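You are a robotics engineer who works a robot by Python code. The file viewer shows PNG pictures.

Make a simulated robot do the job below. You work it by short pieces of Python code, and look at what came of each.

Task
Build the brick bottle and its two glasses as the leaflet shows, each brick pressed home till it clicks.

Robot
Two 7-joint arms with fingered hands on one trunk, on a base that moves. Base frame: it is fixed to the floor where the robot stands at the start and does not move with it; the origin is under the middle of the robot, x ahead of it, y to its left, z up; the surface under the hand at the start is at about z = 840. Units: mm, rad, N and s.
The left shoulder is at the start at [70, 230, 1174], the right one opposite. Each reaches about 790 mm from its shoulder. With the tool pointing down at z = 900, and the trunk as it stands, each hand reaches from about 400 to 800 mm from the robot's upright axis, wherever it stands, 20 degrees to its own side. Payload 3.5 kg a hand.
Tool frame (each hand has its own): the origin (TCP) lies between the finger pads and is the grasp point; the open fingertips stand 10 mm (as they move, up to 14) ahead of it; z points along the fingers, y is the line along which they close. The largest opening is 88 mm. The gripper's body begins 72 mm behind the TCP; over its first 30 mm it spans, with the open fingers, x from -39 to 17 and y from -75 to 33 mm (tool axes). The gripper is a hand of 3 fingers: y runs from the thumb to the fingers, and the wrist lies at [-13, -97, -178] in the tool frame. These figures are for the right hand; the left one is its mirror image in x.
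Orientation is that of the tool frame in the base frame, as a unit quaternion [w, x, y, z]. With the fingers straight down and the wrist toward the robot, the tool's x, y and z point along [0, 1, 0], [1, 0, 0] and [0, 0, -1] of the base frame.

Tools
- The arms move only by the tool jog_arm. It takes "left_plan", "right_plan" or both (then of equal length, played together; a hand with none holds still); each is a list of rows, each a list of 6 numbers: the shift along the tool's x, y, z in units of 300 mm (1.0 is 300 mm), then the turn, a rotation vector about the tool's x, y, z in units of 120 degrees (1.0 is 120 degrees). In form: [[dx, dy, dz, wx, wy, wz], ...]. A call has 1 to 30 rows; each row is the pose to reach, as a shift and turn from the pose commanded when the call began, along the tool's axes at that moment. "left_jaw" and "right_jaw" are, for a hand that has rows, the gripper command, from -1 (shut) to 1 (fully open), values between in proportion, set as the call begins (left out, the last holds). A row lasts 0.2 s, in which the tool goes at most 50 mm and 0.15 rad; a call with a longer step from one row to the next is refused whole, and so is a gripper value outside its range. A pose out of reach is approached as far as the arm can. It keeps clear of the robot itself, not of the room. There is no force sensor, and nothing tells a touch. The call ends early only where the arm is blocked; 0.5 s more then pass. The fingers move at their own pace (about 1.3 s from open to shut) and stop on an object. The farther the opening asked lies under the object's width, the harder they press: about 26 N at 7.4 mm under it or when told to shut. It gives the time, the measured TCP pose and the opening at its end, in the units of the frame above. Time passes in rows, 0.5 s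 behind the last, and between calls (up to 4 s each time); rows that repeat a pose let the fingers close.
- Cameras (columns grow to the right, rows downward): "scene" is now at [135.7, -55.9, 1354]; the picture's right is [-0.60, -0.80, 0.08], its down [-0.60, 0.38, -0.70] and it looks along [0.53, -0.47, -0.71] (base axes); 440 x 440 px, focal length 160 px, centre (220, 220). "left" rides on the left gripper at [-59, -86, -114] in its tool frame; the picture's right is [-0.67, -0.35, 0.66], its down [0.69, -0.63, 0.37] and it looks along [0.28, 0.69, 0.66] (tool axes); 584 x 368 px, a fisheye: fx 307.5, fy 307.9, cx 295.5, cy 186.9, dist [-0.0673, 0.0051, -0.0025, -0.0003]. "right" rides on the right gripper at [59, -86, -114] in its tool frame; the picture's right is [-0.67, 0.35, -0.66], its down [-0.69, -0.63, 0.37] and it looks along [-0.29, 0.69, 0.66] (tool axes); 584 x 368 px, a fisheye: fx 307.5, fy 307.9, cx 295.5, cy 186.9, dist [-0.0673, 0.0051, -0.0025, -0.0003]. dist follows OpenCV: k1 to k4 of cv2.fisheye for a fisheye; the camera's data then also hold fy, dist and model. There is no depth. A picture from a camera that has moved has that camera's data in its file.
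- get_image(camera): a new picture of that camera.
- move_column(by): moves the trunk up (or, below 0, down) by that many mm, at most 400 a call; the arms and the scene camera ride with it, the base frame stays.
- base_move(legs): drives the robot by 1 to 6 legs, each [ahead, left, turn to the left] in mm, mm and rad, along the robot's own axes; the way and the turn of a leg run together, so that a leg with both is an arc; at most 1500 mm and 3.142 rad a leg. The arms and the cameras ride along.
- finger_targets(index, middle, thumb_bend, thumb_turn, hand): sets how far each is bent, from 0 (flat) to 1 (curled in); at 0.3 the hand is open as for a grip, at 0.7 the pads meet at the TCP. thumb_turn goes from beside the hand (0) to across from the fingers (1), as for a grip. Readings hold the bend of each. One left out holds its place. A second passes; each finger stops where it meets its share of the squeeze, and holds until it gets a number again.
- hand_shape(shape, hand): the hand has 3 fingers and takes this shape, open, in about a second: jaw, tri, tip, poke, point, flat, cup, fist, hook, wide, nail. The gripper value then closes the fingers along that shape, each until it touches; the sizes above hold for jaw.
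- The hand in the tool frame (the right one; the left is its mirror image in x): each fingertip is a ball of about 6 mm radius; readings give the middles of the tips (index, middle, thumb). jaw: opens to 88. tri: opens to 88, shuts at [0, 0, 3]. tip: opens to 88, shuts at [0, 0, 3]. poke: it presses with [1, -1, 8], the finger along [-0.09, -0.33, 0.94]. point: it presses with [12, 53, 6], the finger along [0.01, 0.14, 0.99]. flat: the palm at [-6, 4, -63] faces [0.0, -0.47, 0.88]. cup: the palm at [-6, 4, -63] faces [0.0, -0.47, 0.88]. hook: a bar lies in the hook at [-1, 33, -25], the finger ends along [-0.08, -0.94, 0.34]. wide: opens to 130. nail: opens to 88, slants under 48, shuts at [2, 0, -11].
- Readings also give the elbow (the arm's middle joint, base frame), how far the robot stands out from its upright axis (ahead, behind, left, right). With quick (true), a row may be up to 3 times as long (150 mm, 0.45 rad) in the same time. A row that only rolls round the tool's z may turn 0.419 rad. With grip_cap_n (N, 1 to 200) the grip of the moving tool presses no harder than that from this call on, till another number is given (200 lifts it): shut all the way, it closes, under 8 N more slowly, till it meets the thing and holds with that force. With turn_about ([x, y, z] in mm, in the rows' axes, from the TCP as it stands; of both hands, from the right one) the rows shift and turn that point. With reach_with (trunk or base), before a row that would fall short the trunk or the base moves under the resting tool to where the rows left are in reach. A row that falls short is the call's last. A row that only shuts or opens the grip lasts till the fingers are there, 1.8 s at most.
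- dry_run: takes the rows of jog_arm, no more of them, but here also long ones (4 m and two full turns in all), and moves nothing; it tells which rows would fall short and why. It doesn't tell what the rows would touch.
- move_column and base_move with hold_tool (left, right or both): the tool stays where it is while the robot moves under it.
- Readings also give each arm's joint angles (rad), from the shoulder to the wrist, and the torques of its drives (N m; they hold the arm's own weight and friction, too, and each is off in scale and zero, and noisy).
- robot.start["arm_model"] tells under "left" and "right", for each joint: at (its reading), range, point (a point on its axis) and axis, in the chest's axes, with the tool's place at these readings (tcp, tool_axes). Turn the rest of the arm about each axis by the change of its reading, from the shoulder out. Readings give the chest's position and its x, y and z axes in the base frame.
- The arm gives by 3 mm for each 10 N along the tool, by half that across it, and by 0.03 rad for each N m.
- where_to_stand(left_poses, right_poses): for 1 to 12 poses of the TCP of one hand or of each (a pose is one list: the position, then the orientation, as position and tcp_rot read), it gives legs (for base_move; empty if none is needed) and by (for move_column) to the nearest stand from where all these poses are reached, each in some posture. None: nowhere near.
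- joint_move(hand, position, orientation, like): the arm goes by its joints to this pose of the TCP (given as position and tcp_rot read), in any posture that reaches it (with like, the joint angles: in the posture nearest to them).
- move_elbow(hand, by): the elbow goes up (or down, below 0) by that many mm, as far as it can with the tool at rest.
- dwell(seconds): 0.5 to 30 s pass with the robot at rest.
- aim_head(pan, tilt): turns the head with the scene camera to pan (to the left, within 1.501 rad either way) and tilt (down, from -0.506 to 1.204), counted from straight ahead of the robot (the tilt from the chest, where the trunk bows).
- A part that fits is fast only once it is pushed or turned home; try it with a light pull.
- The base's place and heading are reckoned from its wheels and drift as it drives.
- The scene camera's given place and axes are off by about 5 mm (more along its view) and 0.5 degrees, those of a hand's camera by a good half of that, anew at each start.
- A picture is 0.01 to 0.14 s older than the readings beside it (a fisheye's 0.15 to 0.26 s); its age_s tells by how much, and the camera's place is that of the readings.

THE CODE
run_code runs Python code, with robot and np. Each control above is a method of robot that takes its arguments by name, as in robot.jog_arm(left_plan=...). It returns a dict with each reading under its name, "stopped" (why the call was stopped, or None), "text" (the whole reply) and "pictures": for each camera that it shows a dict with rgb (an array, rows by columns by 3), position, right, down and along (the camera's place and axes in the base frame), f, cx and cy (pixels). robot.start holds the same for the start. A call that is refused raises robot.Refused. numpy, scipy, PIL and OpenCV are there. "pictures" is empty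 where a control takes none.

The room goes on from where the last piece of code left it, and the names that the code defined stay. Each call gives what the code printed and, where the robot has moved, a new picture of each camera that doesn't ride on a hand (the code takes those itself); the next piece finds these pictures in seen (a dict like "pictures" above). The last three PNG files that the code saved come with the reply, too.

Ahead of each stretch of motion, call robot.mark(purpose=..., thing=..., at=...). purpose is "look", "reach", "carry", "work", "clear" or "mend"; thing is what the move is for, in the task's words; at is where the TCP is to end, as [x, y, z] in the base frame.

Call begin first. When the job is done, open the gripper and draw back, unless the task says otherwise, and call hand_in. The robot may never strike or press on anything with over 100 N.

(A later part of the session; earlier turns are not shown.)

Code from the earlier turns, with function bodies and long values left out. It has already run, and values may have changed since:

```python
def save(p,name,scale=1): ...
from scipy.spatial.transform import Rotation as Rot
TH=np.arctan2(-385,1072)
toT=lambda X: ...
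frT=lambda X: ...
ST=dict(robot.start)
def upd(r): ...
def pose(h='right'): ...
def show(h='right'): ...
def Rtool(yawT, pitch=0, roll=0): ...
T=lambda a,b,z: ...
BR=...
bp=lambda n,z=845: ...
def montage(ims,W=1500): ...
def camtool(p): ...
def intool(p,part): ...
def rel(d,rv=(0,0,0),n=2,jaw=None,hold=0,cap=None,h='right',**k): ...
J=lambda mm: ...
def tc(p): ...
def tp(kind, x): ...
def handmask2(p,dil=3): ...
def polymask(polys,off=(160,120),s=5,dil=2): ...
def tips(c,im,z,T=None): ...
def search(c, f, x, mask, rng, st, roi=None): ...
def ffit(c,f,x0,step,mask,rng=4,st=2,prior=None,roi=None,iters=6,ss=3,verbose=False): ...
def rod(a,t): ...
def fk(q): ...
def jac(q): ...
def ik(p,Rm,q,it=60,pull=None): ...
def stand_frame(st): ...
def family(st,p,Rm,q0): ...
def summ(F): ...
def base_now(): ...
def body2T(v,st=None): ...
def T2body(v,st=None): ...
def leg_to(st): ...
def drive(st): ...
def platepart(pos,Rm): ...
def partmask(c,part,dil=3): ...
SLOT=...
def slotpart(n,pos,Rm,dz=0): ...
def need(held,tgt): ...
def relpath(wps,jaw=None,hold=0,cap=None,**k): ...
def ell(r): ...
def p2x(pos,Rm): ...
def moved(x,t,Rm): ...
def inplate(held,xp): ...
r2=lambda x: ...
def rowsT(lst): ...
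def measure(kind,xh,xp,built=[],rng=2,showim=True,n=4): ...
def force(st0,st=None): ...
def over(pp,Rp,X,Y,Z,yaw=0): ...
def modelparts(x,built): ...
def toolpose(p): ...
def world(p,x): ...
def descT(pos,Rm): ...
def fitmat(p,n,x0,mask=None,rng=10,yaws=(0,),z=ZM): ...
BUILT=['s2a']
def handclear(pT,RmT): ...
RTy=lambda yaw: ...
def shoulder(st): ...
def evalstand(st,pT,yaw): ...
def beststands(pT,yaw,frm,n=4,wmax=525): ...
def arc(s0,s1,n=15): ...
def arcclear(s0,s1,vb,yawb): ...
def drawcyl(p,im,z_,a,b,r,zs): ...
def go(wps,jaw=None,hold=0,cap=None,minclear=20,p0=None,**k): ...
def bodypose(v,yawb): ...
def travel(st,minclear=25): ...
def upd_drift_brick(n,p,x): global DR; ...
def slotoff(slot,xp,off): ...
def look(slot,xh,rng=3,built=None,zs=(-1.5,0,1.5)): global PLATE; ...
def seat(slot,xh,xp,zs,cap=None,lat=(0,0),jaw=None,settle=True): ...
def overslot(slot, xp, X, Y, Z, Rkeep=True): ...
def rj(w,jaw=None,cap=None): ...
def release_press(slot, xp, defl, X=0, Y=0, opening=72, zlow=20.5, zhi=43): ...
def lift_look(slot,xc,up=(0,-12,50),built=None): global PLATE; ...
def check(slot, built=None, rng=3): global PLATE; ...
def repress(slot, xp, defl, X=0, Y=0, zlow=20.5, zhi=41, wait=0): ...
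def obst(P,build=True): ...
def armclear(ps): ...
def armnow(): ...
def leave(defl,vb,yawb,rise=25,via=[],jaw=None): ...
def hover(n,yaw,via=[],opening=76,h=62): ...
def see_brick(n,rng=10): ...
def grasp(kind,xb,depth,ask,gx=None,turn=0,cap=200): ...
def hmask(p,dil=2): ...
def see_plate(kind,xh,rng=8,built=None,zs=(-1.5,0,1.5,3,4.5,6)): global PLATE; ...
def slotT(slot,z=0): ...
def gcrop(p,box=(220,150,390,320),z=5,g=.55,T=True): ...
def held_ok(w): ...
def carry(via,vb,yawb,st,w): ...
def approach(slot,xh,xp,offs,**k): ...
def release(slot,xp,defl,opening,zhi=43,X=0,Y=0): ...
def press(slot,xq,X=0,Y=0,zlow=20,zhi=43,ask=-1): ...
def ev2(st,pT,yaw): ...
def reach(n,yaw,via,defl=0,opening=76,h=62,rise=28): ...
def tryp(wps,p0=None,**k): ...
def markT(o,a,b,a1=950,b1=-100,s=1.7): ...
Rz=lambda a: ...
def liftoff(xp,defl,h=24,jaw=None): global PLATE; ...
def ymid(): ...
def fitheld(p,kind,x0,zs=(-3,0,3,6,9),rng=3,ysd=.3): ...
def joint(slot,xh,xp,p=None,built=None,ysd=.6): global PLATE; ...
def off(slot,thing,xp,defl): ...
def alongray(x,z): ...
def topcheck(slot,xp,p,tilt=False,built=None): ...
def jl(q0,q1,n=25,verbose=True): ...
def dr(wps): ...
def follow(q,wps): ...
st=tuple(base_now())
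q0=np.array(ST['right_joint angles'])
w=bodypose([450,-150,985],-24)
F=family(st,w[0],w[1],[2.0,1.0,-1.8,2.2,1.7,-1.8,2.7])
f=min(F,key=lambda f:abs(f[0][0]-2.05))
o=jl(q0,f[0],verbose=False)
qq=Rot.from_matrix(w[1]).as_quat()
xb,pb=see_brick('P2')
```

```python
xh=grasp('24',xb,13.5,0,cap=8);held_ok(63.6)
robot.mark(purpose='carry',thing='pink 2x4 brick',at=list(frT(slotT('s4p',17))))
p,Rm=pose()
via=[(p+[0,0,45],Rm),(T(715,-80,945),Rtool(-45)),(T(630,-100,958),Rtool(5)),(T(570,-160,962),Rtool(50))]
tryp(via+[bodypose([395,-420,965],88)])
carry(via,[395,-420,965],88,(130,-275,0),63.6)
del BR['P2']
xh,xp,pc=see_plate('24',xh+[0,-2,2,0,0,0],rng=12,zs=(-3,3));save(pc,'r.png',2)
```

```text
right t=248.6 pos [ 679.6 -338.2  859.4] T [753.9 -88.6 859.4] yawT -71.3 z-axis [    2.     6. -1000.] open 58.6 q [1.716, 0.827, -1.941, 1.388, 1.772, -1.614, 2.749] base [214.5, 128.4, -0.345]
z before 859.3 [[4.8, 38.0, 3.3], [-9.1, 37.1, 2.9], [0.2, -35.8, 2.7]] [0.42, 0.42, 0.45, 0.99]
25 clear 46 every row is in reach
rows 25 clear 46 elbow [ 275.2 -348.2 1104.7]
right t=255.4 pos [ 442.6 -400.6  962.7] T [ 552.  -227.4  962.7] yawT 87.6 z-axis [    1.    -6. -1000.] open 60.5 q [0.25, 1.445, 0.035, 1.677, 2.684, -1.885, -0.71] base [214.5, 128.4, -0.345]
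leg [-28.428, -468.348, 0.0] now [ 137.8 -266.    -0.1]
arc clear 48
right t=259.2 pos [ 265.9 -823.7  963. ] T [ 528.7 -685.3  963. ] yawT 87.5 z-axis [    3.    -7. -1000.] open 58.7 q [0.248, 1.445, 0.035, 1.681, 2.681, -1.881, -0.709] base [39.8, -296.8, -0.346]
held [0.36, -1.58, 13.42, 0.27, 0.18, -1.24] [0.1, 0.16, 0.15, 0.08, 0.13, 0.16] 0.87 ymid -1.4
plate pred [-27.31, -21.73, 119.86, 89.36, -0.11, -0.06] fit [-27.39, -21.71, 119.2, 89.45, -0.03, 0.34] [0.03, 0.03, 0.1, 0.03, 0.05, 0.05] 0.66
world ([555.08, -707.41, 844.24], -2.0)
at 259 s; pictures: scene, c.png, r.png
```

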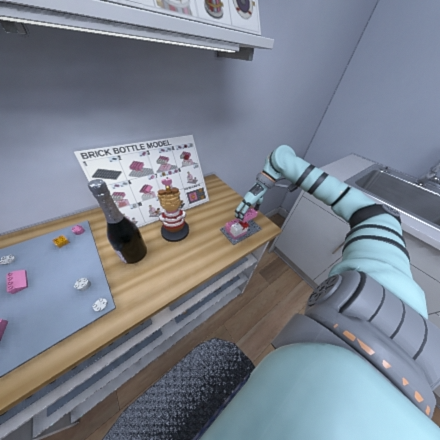

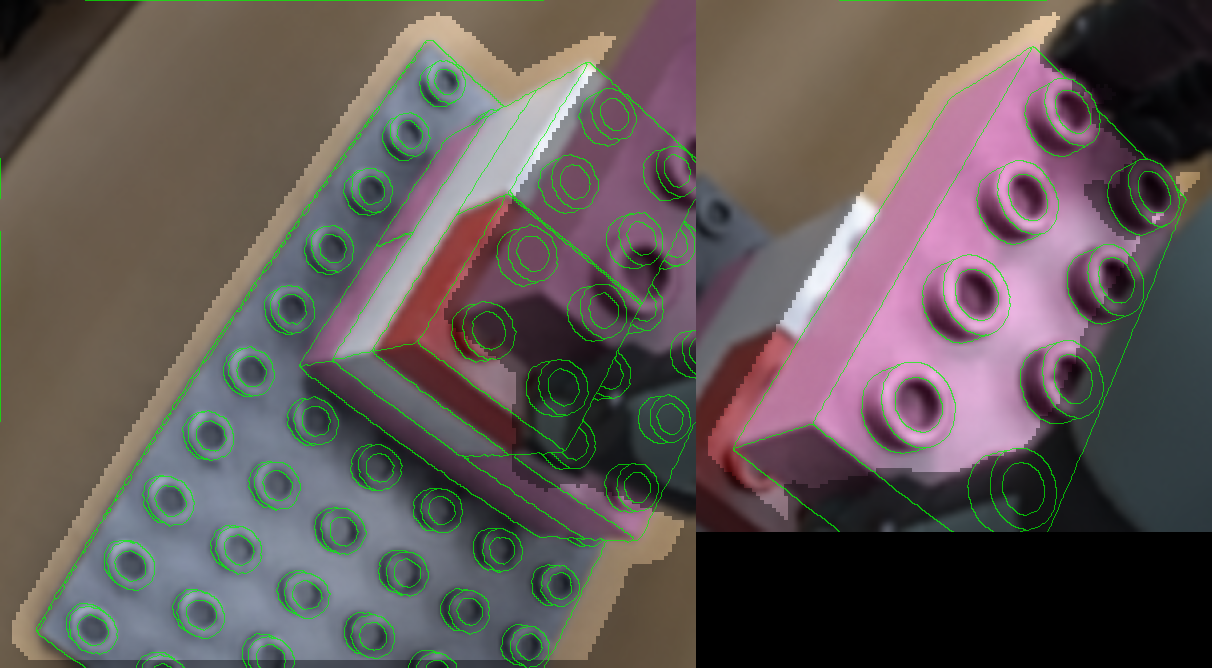

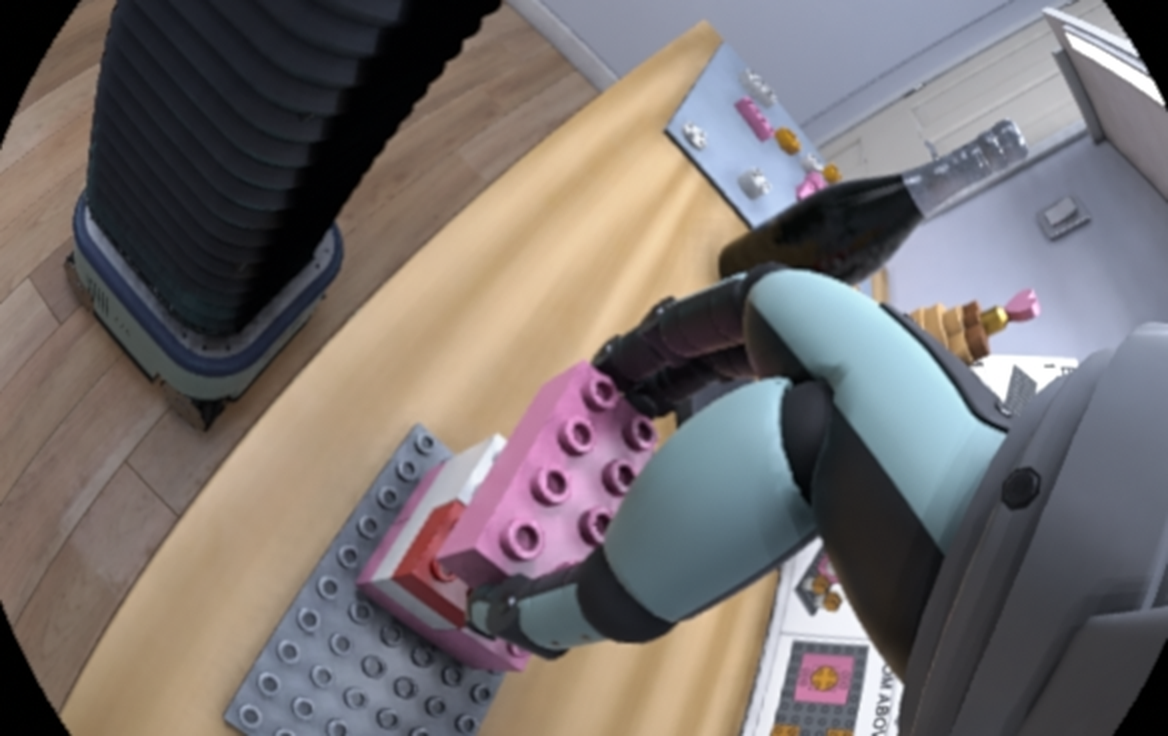

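```python
xp=approach('s4p',xh,xp,[(2,-6,55),(0,4,38),(0,3.2,22),(0,2.8,9)],vmax=28)
xh,xp,pc=joint('s4p',xh,xp,ysd=1)
```

```text
right t=261.3 pos [ 313.5 -829.5  904.8] T [ 575.4 -674.7  904.8] yawT 88.0 z-axis [  -21.     8. -1000.] open 59.1 q [0.499, 1.255, -0.206, 1.482, 2.536, -1.925, -0.742] base [39.8, -296.8, -0.346]
joint held [0.78, -1.82, 13.36, 0.61, 0.08, -0.87] [0.09, 0.15, 0.14, 0.06, 0.11, 0.13] plate [18.36, -32.72, 62.0, 90.04, -0.07, -1.46] 0.7 | off slot [1.03, 2.79, 9.75] [-0.56, -0.58, -0.15]
at 261 s; pictures: scene, c.png
```

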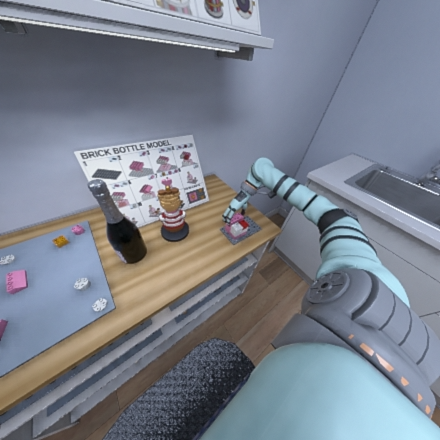

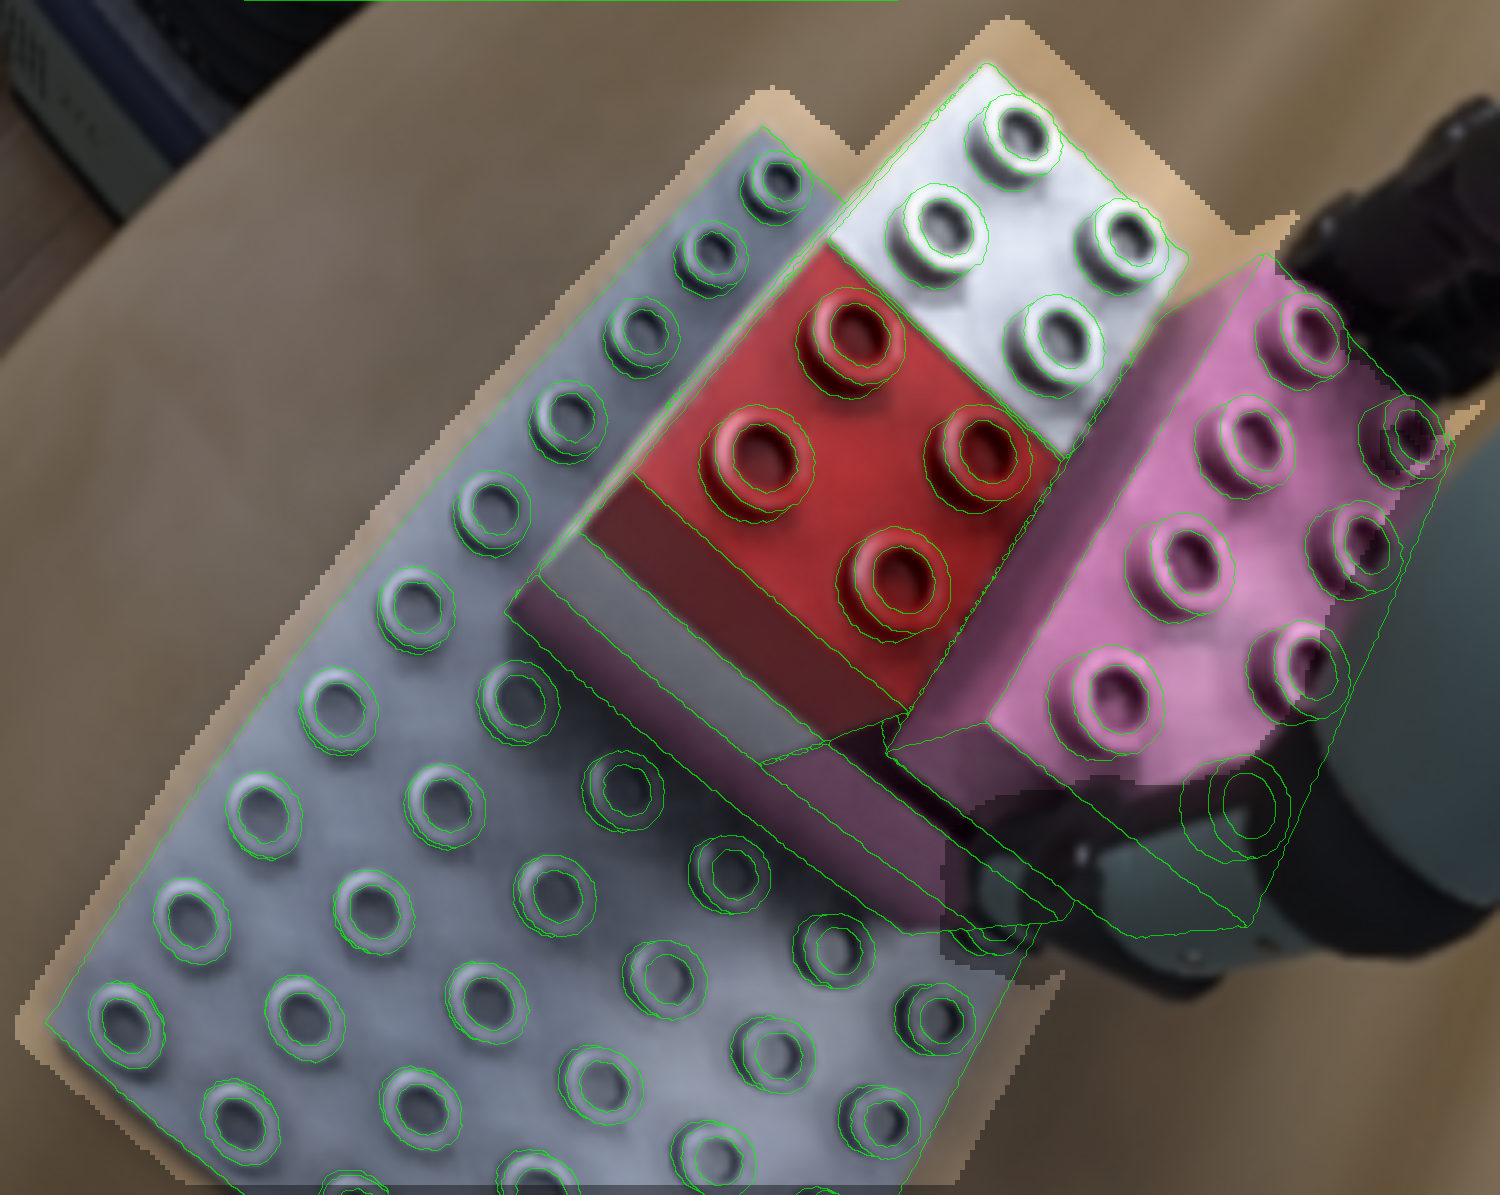

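```python
def offat(slot,xh,xp,Z=3.5):
    pos,ang=inplate(tp(SLOT[slot][0],xh),xp);o=pos-SLOT[slot][1:4];_,pp,Rp=tp('base',xp)
    d=Rp.T@(np.array(xh[:3])-[0,0,15]-np.array([59,-86,-114.]));o2=o+d/d[2]*(Z-o[2]);print('at Z=%.1f'%Z,r2(o2));return o,o2,(ang[0]+45)%90-45
def fine(slot,xh,xp,lat=(0,0),z1=5.6,zs=(4.8,3.2,1.8,.8),ysd=1):
    xc=seat(slot,xh,xp,[7.5,z1],lat=lat);xh,xp,pc=joint(slot,xh,xc,ysd=ysd)
    xc=seat(slot,xh,xp,list(zs));xh,xp,pc=joint(slot,xh,xc+[0,0,2.5,0,0,0],ysd=ysd);defl=xp[2]-xc[2];print('deflection',defl);offat(slot,xh,xp)
    return xh,xp,defl
robot.mark(purpose='work',thing='pink 2x4 brick',at=list(pose()[0]-[0,0,9]))
xh,xp,defl=fine('s4p',xh,xp,lat=(0,.5))
```

```text
right t=262.5 pos [ 310.4 -827.1  901.2] T [ 571.7 -673.5  901.2] yawT 88.9 z-axis [  -11.     8. -1000.] open 59.1 q [0.483, 1.25, -0.195, 1.494, 2.527, -1.918, -0.761] base [39.8, -296.8, -0.346]
F [ 0.6 -0.3 -0. ] [[4.3, 35.8, 3.7], [-10.5, 36.3, 2.8], [0.0, -34.9, 2.9]]
joint held [0.82, -1.79, 13.38, 0.5, 0.02, -0.67] [0.09, 0.14, 0.13, 0.06, 0.11, 0.14] plate [17.51, -33.93, 57.84, 90.87, 0.09, -0.81] 0.7 | off slot [-0.33, 0.82, 5.87] [0.38, -0.13, 0.06]
right t=264.0 pos [ 309.4 -826.7  897.5] T [ 570.6 -673.5  897.5] yawT 88.3 z-axis [  -11.     8. -1000.] open 59.1 q [0.471, 1.246, -0.19, 1.496, 2.517, -1.906, -0.764] base [39.8, -296.8, -0.346]
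F [-0.6 -0.2 -4.7] [[4.3, 35.8, 3.7], [-10.5, 36.3, 2.8], [-1.2, -36.0, 2.5]]
joint held [0.72, -2.02, 12.45, 0.23, 0.31, -0.46] [0.1, 0.16, 0.15, 0.07, 0.12, 0.15] plate [16.16, -33.6, 54.88, 90.24, 0.09, -0.75] 0.69 | off slot [0.42, -0.14, 3.87] [0.01, -0.29, -0.22]
deflection 2.1257839806402785
at Z=3.5 [0.14, 0.05, 3.5]
at 264 s; pictures: scene, c.png
```

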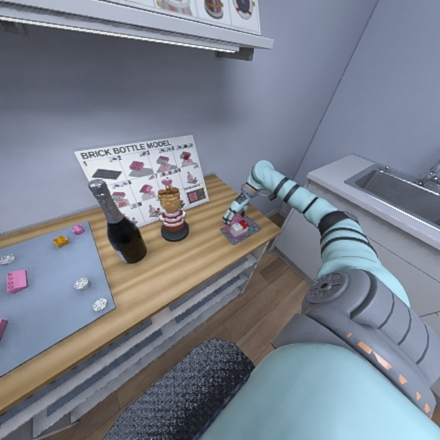

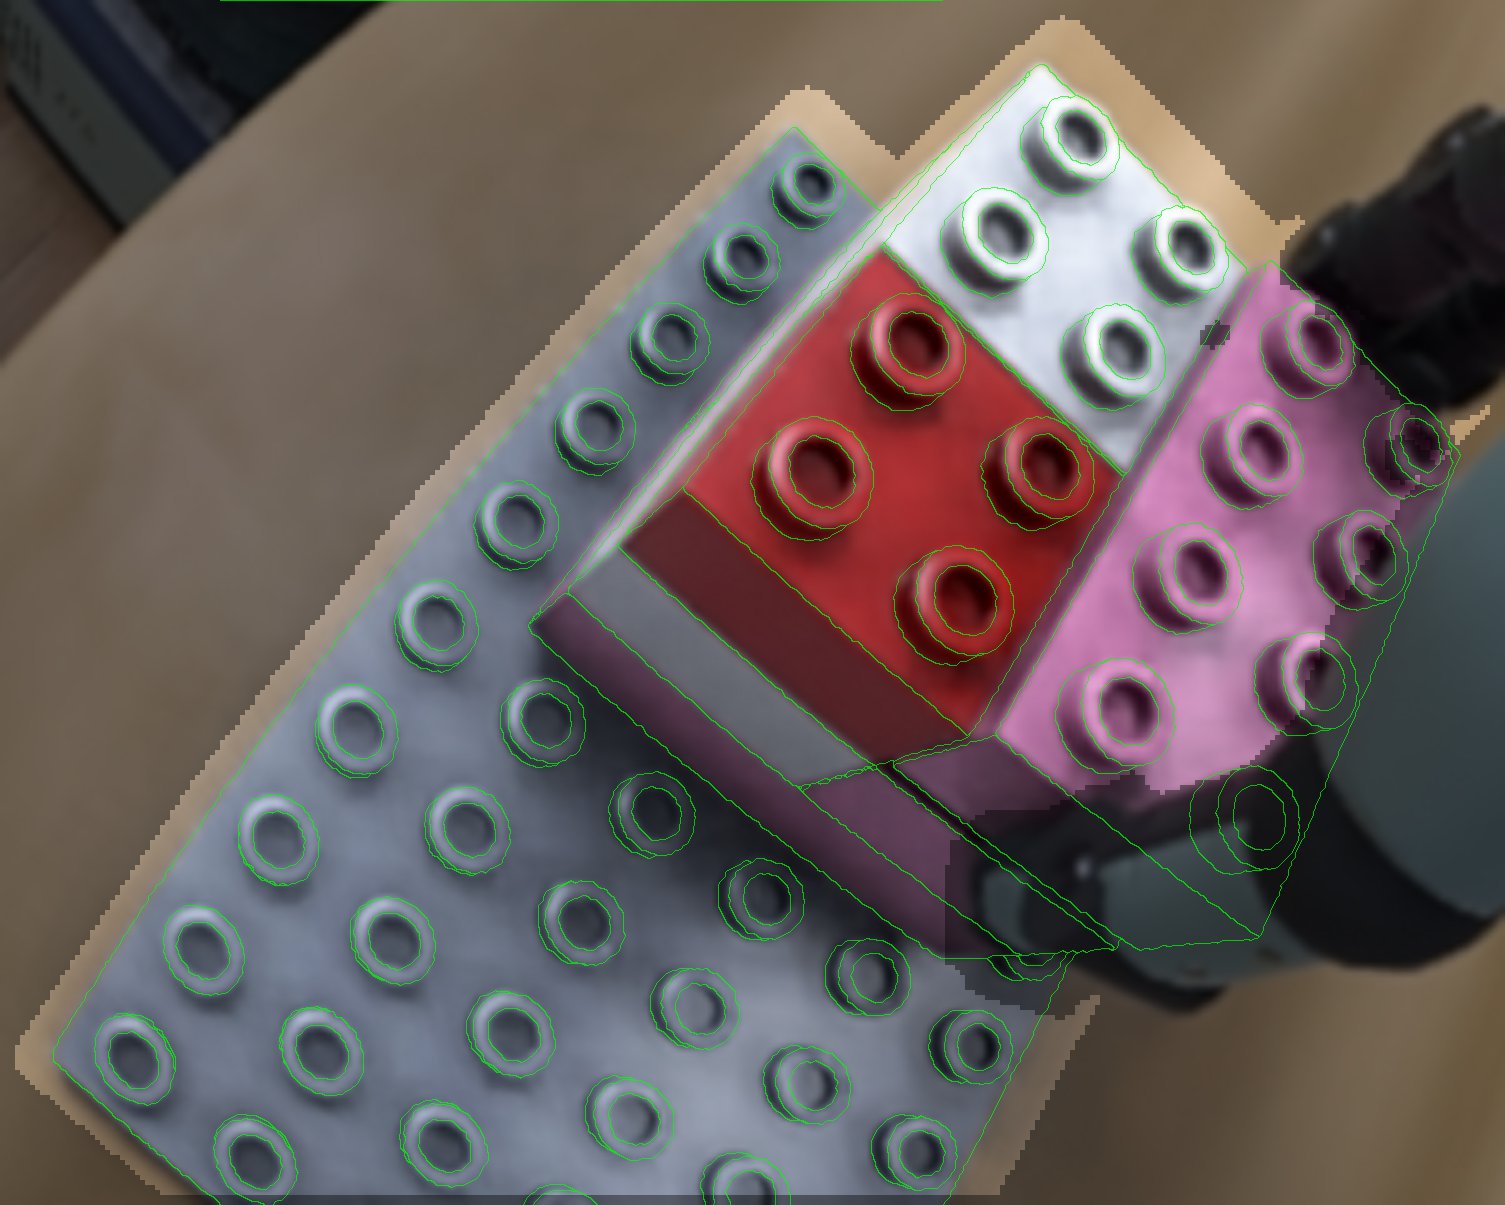

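```python
def home(slot,xp,defl,opening,push=1.8,**k):
    if push: rel([0,0,push],n=1)
    xq=release(slot,xp,defl+push,opening)
    xc=press(slot,xq,**k)
    xp,pc=check(slot);defl=xp[2]-xc[2];print('deflection',defl,ST['right_fingertips'])
    topcheck(slot,xp,pc,True,built=BUILT)
    return xp,defl,pc
xp,defl,pc=home('s4p',xp,defl,74)
```

```text
shut to 0.0
right t=271.0 pos [ 309.3 -825.3  913.6] T [ 570.1 -672.2  913.6] yawT 88.2 z-axis [   11.    -4. -1000.] open 0.0 q [0.469, 1.269, -0.175, 1.517, 2.529, -1.895, -0.761] base [39.8, -296.8, -0.346]
F [  1.8  -0.9 -21.1]
plate pred [16.71, -34.61, 69.74, 90.04, -0.17, 0.53] fit [16.26, -34.47, 69.27, 90.08, -0.11, 0.65] 0.65 world ([554.2, -705.68, 843.64], -1.8)
s4p height 0.15 tilt about X -0.25 about Y -0.03 [0.07, 0.09, 0.07]
deflection 10.950220871792489 [[4.9, -3.4, 2.2], [-8.9, -1.5, 1.4], [-2.3, -2.1, 1.2]]
s4p top height [0.17, -0.24, -0.02] [0.07, 0.09, 0.07]
at 271 s; pictures: scene, c.png, r.png
```

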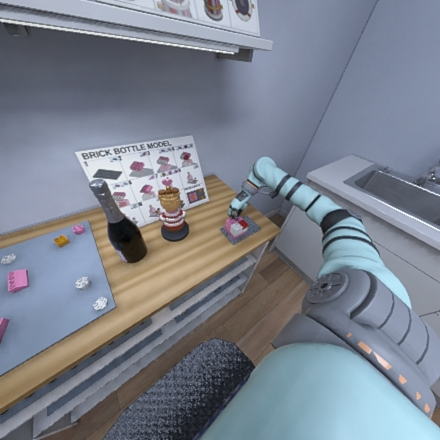

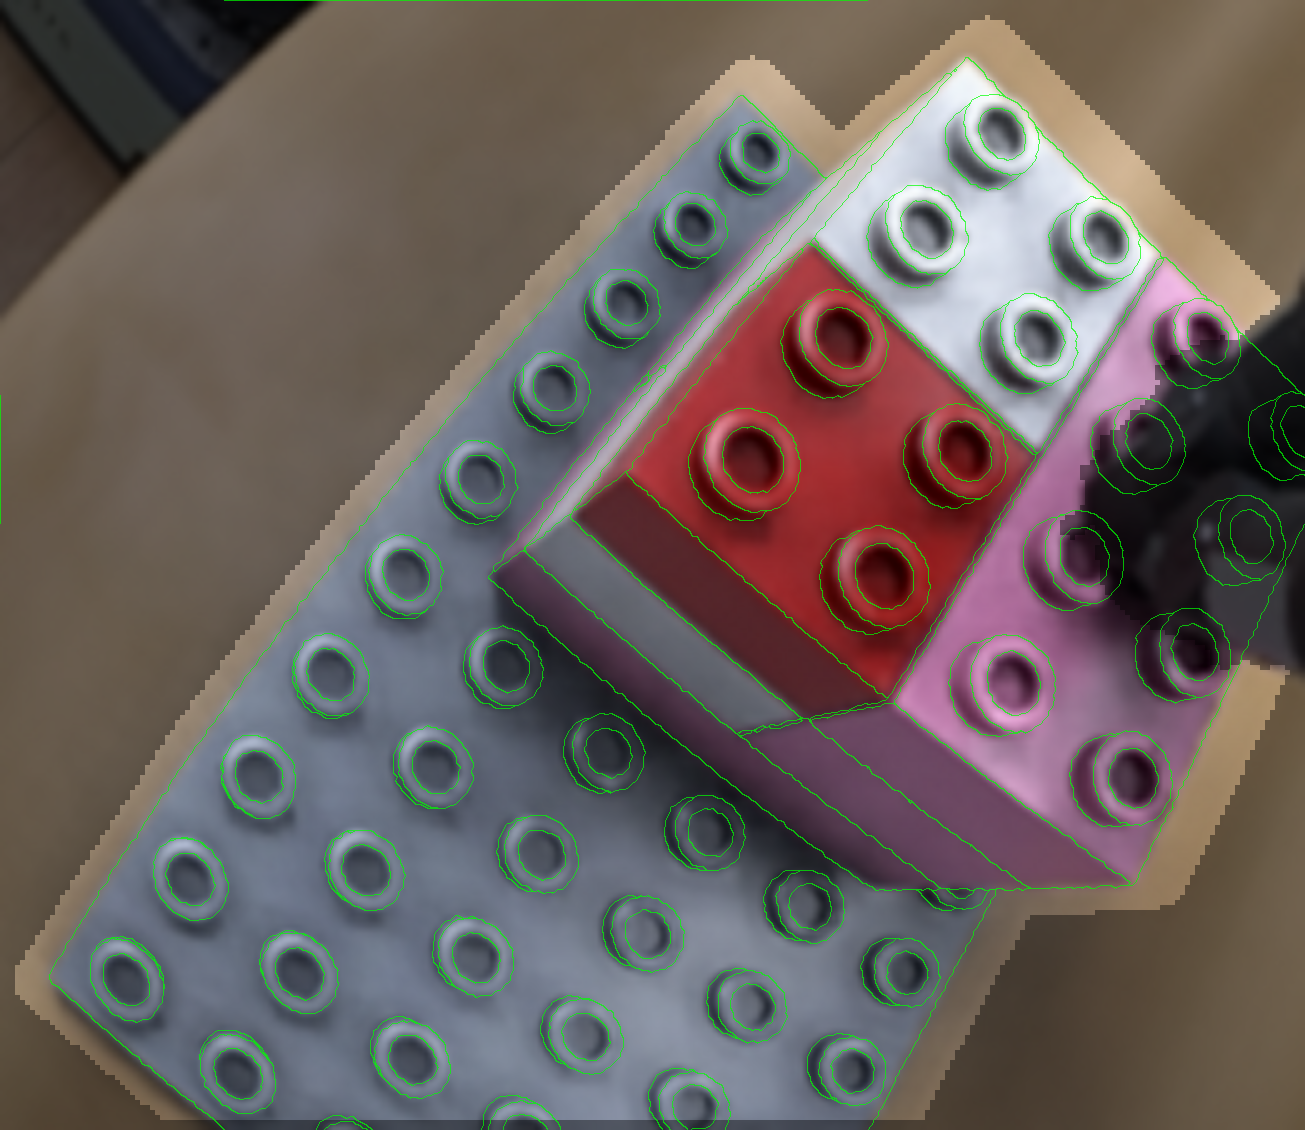

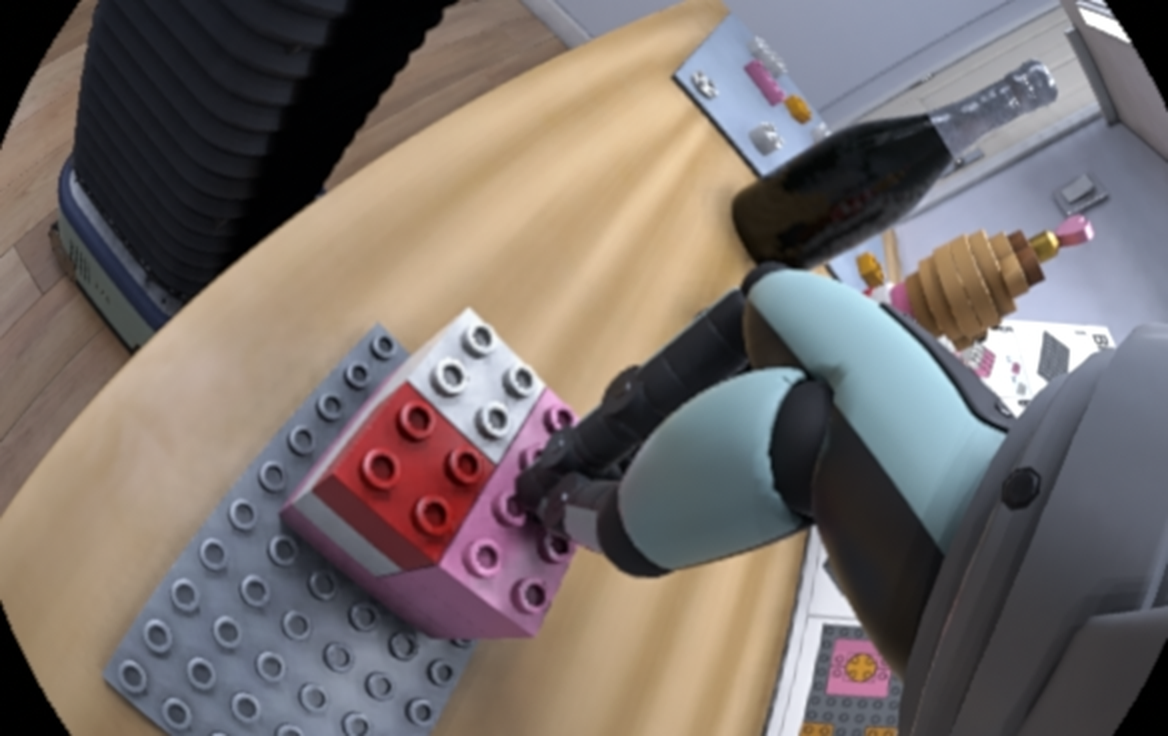

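```python
BUILT.append('s4p')
xp,pc=off('s4p','pink 2x4 brick',xp,defl)
print(ST['stands out'],ev2((135,230,22),[892,124,860],1.5))
robot.mark(purpose='reach',thing='pink 2x4 brick',at=list(T(892,124,859)))
go([(T(555,-610,962),Rtool(65)),(T(545,-500,965),Rtool(35)),bodypose([410,-120,960],0)],jaw=J(46))
travel((135,228,22))
hover('P5',1.5,via=[(T(780,170,945),Rtool(8))],opening=46)
xb,pb=see_brick('P5')
```

```text
plate pred [17.15, -31.24, 92.96, 90.07, -0.07, -0.02] fit [16.26, -32.48, 93.24, 90.31, -0.14, -0.11] [0.02, 0.02, 0.04, 0.02, 0.02, 0.03] 0.68
world ([555.05, -706.96, 843.37], -2.1)
plate moved [0.37, -1.48, -0.27] [[4.8, -1.1, 2.1], [-9.1, 1.8, 2.5], [-1.6, 0.0, 1.0]]
[503.0, 257.0, 550.0, 587.0] (np.float64(1.12), 150, [1.3, 1.1, -1.4, 1.2, 1.3, -0.9, 1.3])
rows 14 clear 41 elbow [ 446.8 -682.3 1093. ]
right t=276.3 pos [ 387.1 -546.9  958.8] T [ 549.2 -383.9  958.8] yawT -0.0 z-axis [    4.     1. -1000.] open 45.2 q [1.206, 0.953, -0.981, 2.421, 1.574, -2.194, 2.318] base [39.8, -296.8, -0.346]
Traceback (most recent call last):
  File "code122", line 7, in <module>
    travel((135,228,22))
    ~~~~~~^^^^^^^^^^^^^^
  File "code47", line 23, in travel
    if cl<minclear: raise RuntimeError('arc clear %.0f'%cl)
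                    ^^^^^^^^^^^^^^^^^^^^^^^^^^^^^^^^^^^^^^^
RuntimeError: arc clear 11
at 276 s; pictures: scene, c.png, r.png
```

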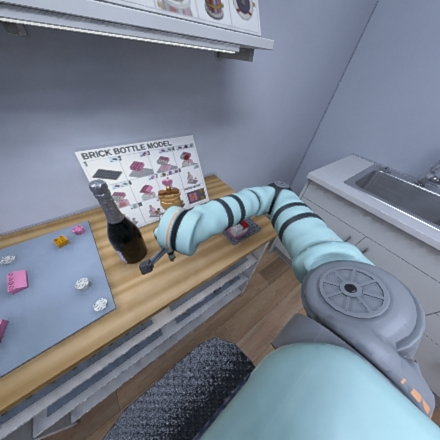

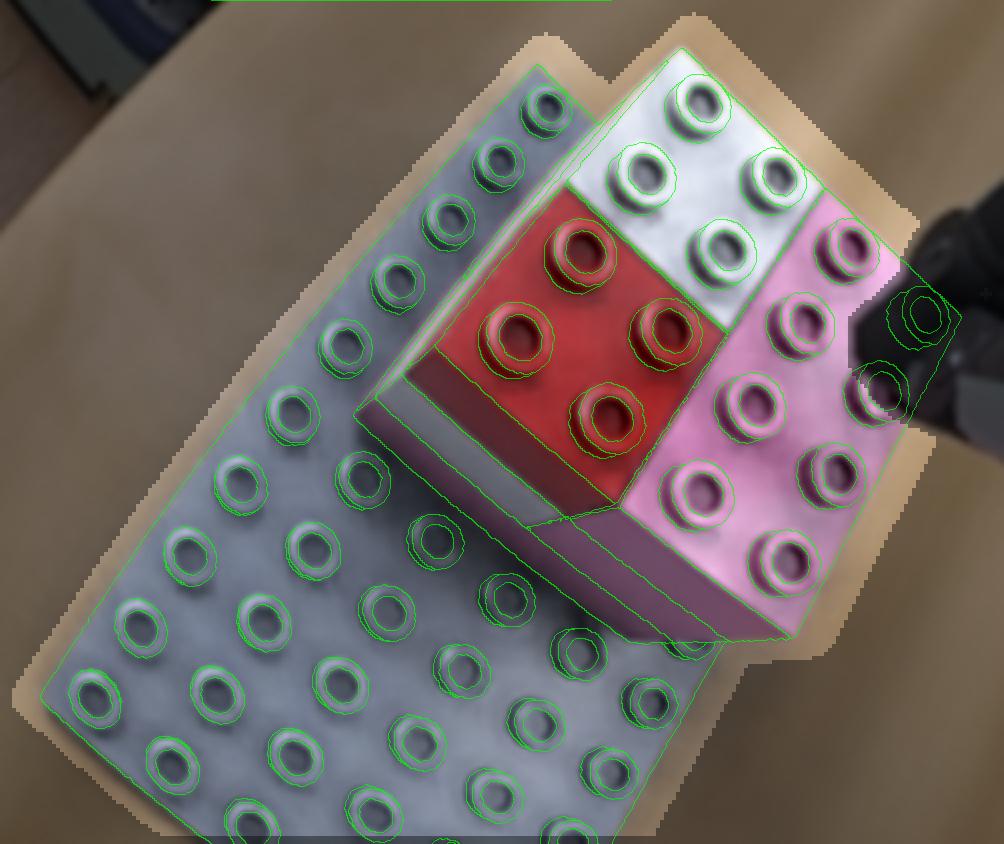

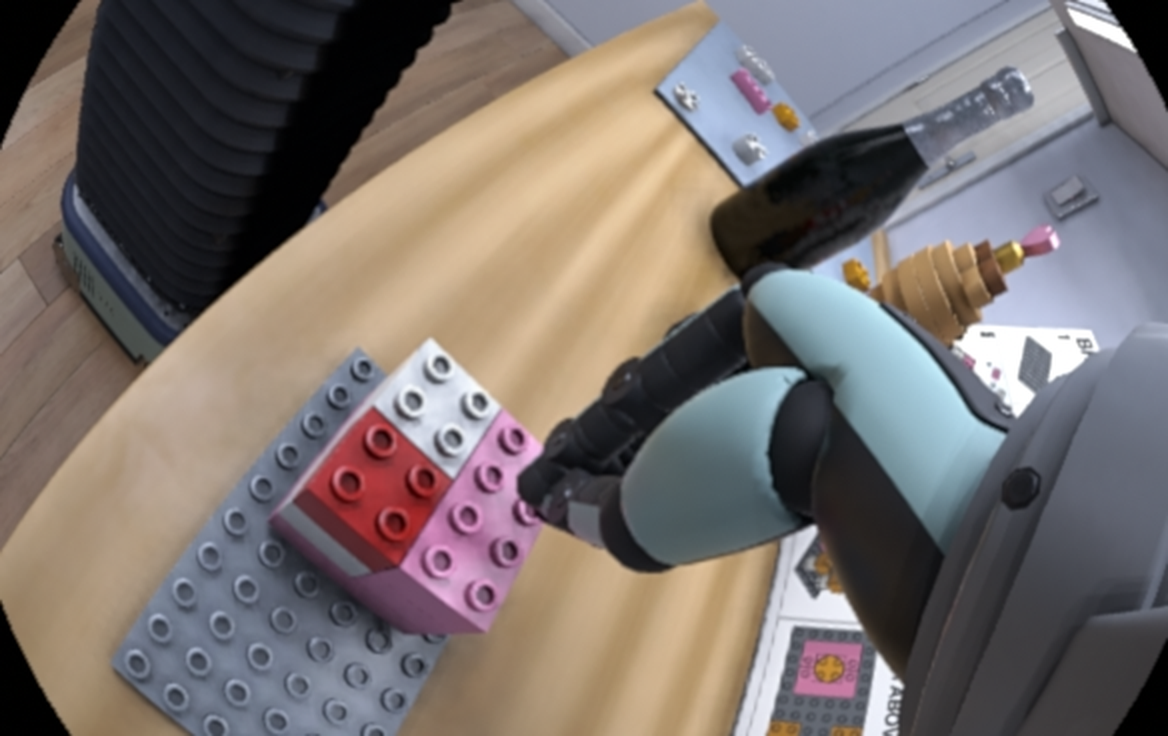

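```python
def legs_between(s0,s1):
    h=np.radians(s0[2]);d=np.array([[np.cos(h),np.sin(h)],[-np.sin(h),np.cos(h)]])@(np.array(s1[:2],float)-s0[:2]);th=np.radians(s1[2]-s0[2])
    if abs(th)>1e-4:
        V=np.array([[np.sin(th),-(1-np.cos(th))],[1-np.cos(th),np.sin(th)]])/th;d=np.linalg.solve(V,d)
    return [float(d[0]),float(d[1]),float(th)]
def travel2(sts,minclear=25):
    p,Rm=pose();s0=base_now();vb=T2body(toT(p));yb=np.degrees(np.arctan2(Rm[1,1],Rm[0,1])-TH)-s0[2];S=[s0]+[np.array(s,float) for s in sts]
    cl=min(arcclear(a,b,vb,yb) for a,b in zip(S,S[1:]))
    if cl<minclear: raise RuntimeError('arc clear %.0f'%cl)
    L=[legs_between(a,b) for a,b in zip(S,S[1:])];upd(robot.base_move(legs=L));print('legs',np.round(L,2).tolist(),'now',base_now(),'clear %.0f'%cl)
print(legs_between(base_now(),(135,228,22)),leg_to((135,228,22)))
travel2([(125,-60,0),(135,228,22)])
hover('P5',1.5,via=[(T(780,170,945),Rtool(8))],opening=46)
xb,pb=see_brick('P5')
```

```text
[91.78442027212054, 488.4036989244431, 0.38517680845268787] [91.78442027212054, 488.4036989244431, 0.38517680845268787]
legs [[-12.9, 205.87, 0.0], [65.17, 282.53, 0.38]] now [134.8 216.1  22.4] clear 31
rows 11 clear 36 elbow [ 568.   -67.8 1071.8]
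right t=283.1 pos [ 881.6 -184.3  907.4] T [892.  124.5 907.4] yawT 1.8 z-axis [   -2.     3. -1000.] open 45.2 q [1.077, 0.962, -0.719, 1.218, 1.199, -1.398, 1.19] base [199.9, 157.6, 0.046]
arm clear 152
P5 pred [-0.1, -1.2, 62.44, 90.22, -0.3, 0.11] fit [0.91, 4.45, 61.57, 89.89, -0.3, 0.11] [0.06, 0.1, 0.17, 0.07] 0.52
drift [  6.  -13.5]
at 284 s; pictures: scene, r.png, c.png
```

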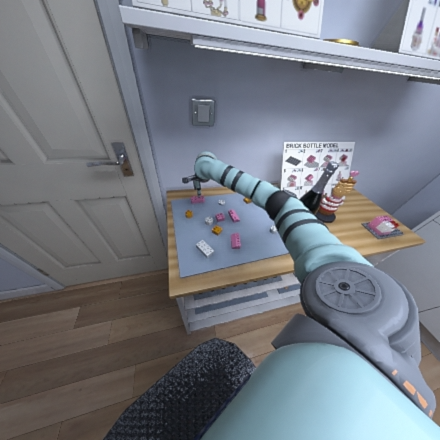

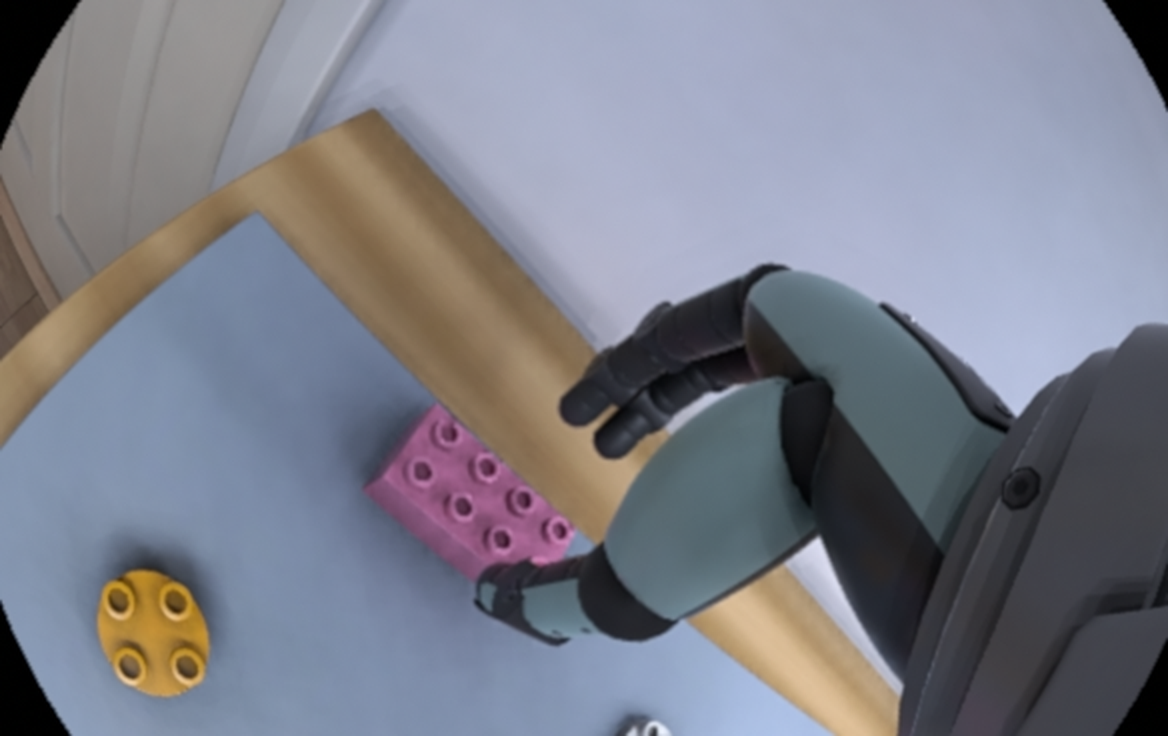

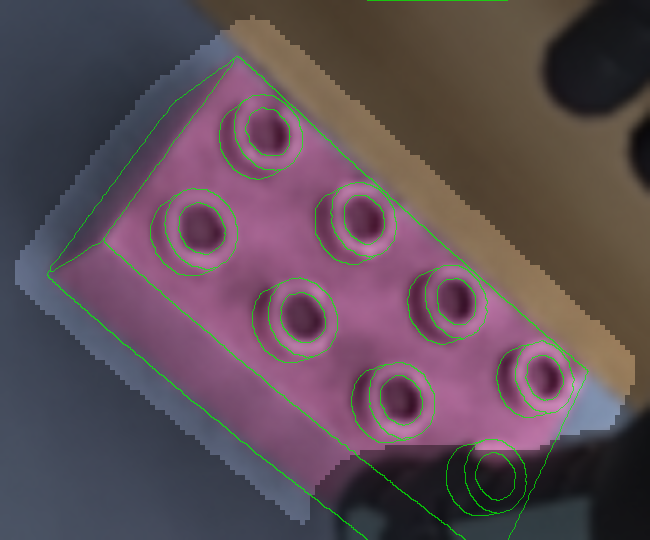

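```python
def carry2(via,vb,yawb,sts,w):
    go(via+[bodypose(vb,yawb)]);held_ok(w)
    travel2(sts);upd(robot.dwell(seconds=.5));show();held_ok(w)
xh=grasp('24',xb,13.5,0,cap=8,turn=90);held_ok(31.6)
robot.mark(purpose='carry',thing='pink 2x4 brick',at=list(frT(slotT('s5p',17))))
p,Rm=pose()
via=[(p+[0,0,45],Rm),(T(800,95,950),Rtool(8))]
carry2(via,[410,-390,982],-2,[(120,110,0),(130,-280,0)],31.6)
del BR['P5']
xh,xp,pc=see_plate('24',xh+[0,-2,1,0,0,0],rng=14,zs=(-2,3));save(pc,'r.png',2)
```

```text
right t=286.1 pos [ 887.3 -188.2  859.2] T [898.7 122.8 859.2] yawT 1.8 z-axis [    3.     2. -1000.] open 27.4 q [1.03, 0.902, -0.738, 1.133, 1.098, -1.258, 1.145] base [199.9, 157.7, 0.046]
z before 858.7 [[4.3, 17.1, 4.4], [-10.2, 18.5, 4.0], [-0.5, -22.9, 2.0]] [0.59, 0.59, 0.55, 1.0]
rows 10 clear 29 elbow [ 397.5 -210.7 1305.1]
right t=288.6 pos [ 627.3 -212.3  982. ] T [662.1  12.2 982. ] yawT 20.2 z-axis [    4.    -1. -1000.] open 26.1 q [0.391, 2.168, -0.529, 2.288, 1.414, -0.632, 1.187] base [199.9, 157.7, 0.046]
legs [[-35.35, -101.74, -0.39], [10.0, -390.0, 0.0]] now [ 136.2 -264.1    0.3] clear 46
right t=293.2 pos [ 293.3 -797.7  980.2] T [ 545.7 -651.6  980.2] yawT -1.8 z-axis [    1.    -2. -1000.] open 26.1 q [0.387, 2.162, -0.525, 2.286, 1.415, -0.637, 1.187] base [38.9, -294.5, -0.34]
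held [0.82, -4.02, 13.79, 89.35, 0.13, 0.12] [0.07, 0.12, 0.12, 0.09, 0.13, 0.12] 0.61 ymid -4.2
plate pred [-54.88, 11.18, 137.98, 0.34, -0.03, 0.23] fit [-48.65, 17.61, 137.63, -0.05, 0.19, 0.17] [0.05, 0.04, 0.1, 0.03, 0.04, 0.03] 0.53
world ([561.67, -700.92, 843.73], -1.7)
at 293 s; pictures: scene, c.png, r.png
```

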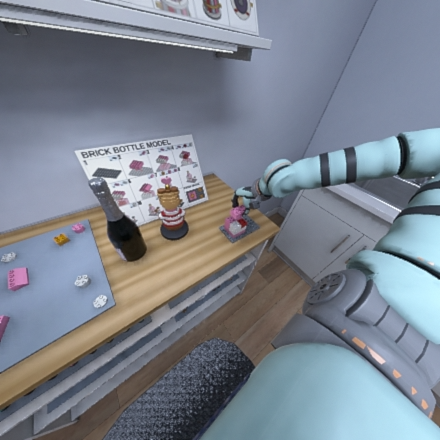

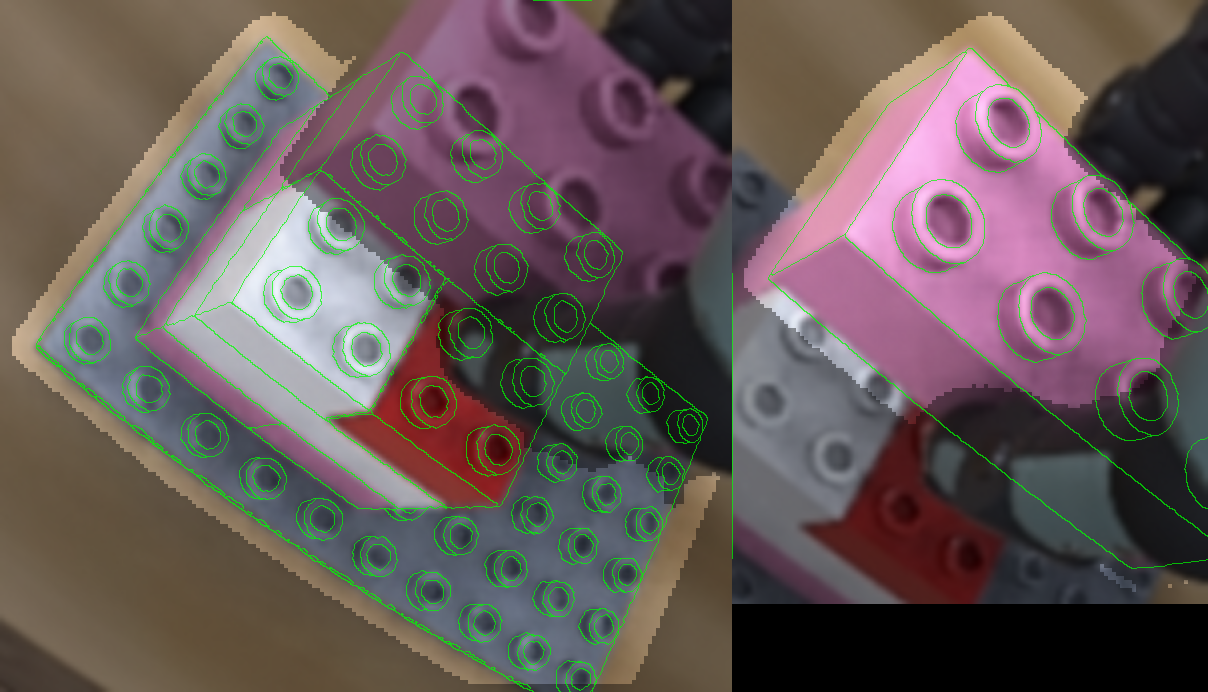

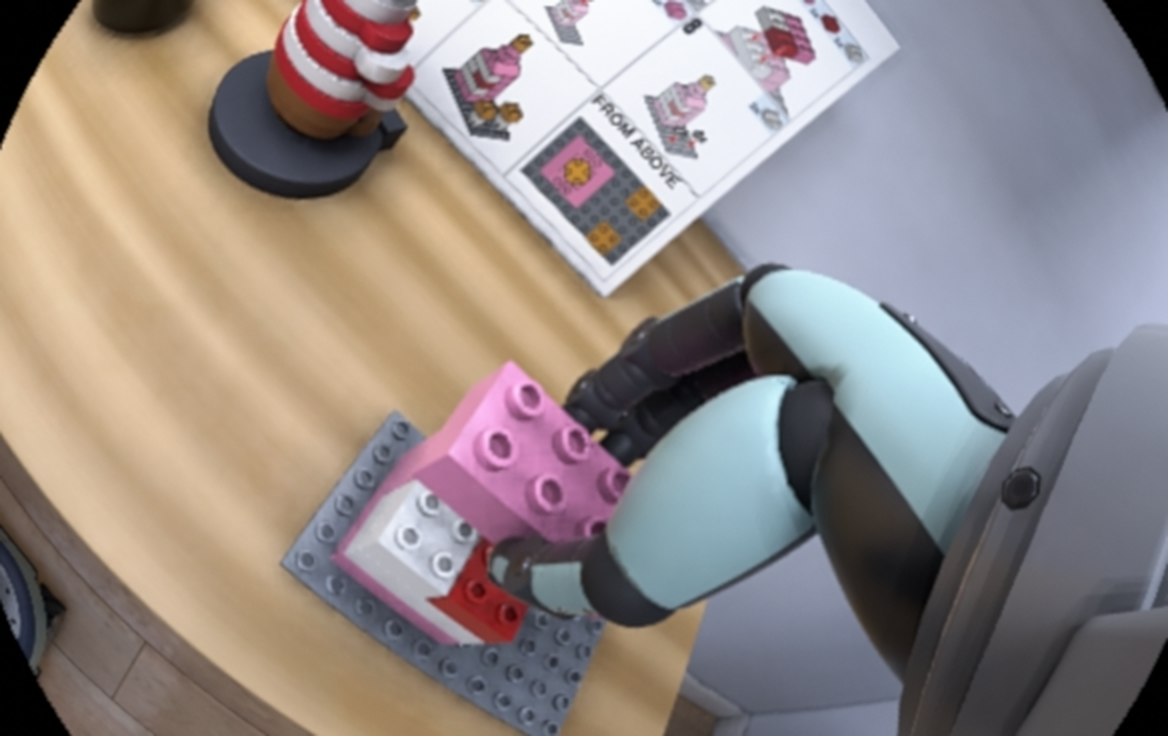

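```python
xp=approach('s5p',xh,xp,[(-3,-6,36),(0,0,9)],vmax=28)
xh,xp,pc=look('s5p',xh);xh,xp,pc=joint('s5p',xh,xp,pc,ysd=1)
robot.mark(purpose='work',thing='pink 2x4 brick',at=list(pose()[0]-[0,0,9]))
xh,xp,defl=fine('s5p',xh,xp)
```

```text
right t=295.1 pos [ 318.8 -829.3  923. ] T [ 580.3 -672.7  923. ] yawT -2.3 z-axis [    0.     0. -1000.] open 26.1 q [0.332, 1.803, -0.463, 2.108, 1.319, -0.846, 1.133] base [38.9, -294.5, -0.34]
held [0.62, -3.67, 13.86, 89.48, -0.39, -0.2] [0.07, 0.12, 0.11, 0.09, 0.13, 0.12] 0.51 ymid -4.2
plate pred [-29.87, -18.62, 80.26, -0.66, 0.03, 0.13] fit [-30.95, -19.17, 79.97, -0.6, -0.06, -0.08] [0.03, 0.03, 0.05, 0.02, 0.02, 0.02] 0.5
world ([561.07, -701.98, 844.02], -1.7) | off slot [0.69, -0.11, 8.54] [-0.09, 0.33, -0.13]
joint held [0.69, -3.82, 13.77, 89.45, -0.25, -0.14] [0.07, 0.12, 0.11, 0.08, 0.12, 0.11] plate [-30.92, -19.16, 79.93, -0.61, -0.08, -0.08] 0.5 | off slot [0.65, -0.23, 8.59] [-0.05, 0.18, -0.07]
right t=296.4 pos [ 321.4 -828.2  922.1] T [ 582.4 -670.8  922.1] yawT -2.3 z-axis [    0.     0. -1000.] open 25.6 q [0.332, 1.789, -0.464, 2.107, 1.309, -0.853, 1.134] base [38.9, -294.5, -0.34]
F [ 0.9  0.2 -0.8] [[4.6, 16.3, 2.7], [-8.9, 17.2, 2.8], [1.0, -21.9, 2.1]]
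joint held [0.9, -3.6, 13.86, 90.0, -0.45, 0.07] [0.08, 0.14, 0.13, 0.09, 0.13, 0.12] plate [-31.5, -19.78, 77.31, -0.56, -0.1, -0.07] 0.49 | off slot [-0.16, 0.6, 5.85] [-0.57, 0.36, 0.14]
right t=297.9 pos [ 318.9 -828.   916.9] T [ 580.  -671.5  916.9] yawT -1.8 z-axis [   -8.    -3. -1000.] open 25.6 q [0.332, 1.782, -0.469, 2.105, 1.307, -0.859, 1.124] base [38.9, -294.5, -0.34]
F [-0.8 -0.4 -2.5] [[4.6, 16.3, 2.7], [-9.1, 17.7, 2.6], [1.0, -21.9, 2.1]]
joint held [0.97, -3.44, 13.22, 90.7, -0.57, -0.01] [0.09, 0.15, 0.13, 0.09, 0.15, 0.14] plate [-30.44, -19.52, 74.75, 0.65, -0.42, 0.32] 0.51 | off slot [0.06, 0.17, 3.63] [-0.05, 0.16, -0.33]
deflection 2.3247829673498472
at Z=3.5 [0.13, 0.27, 3.5]
at 298 s; pictures: scene, c.png
```

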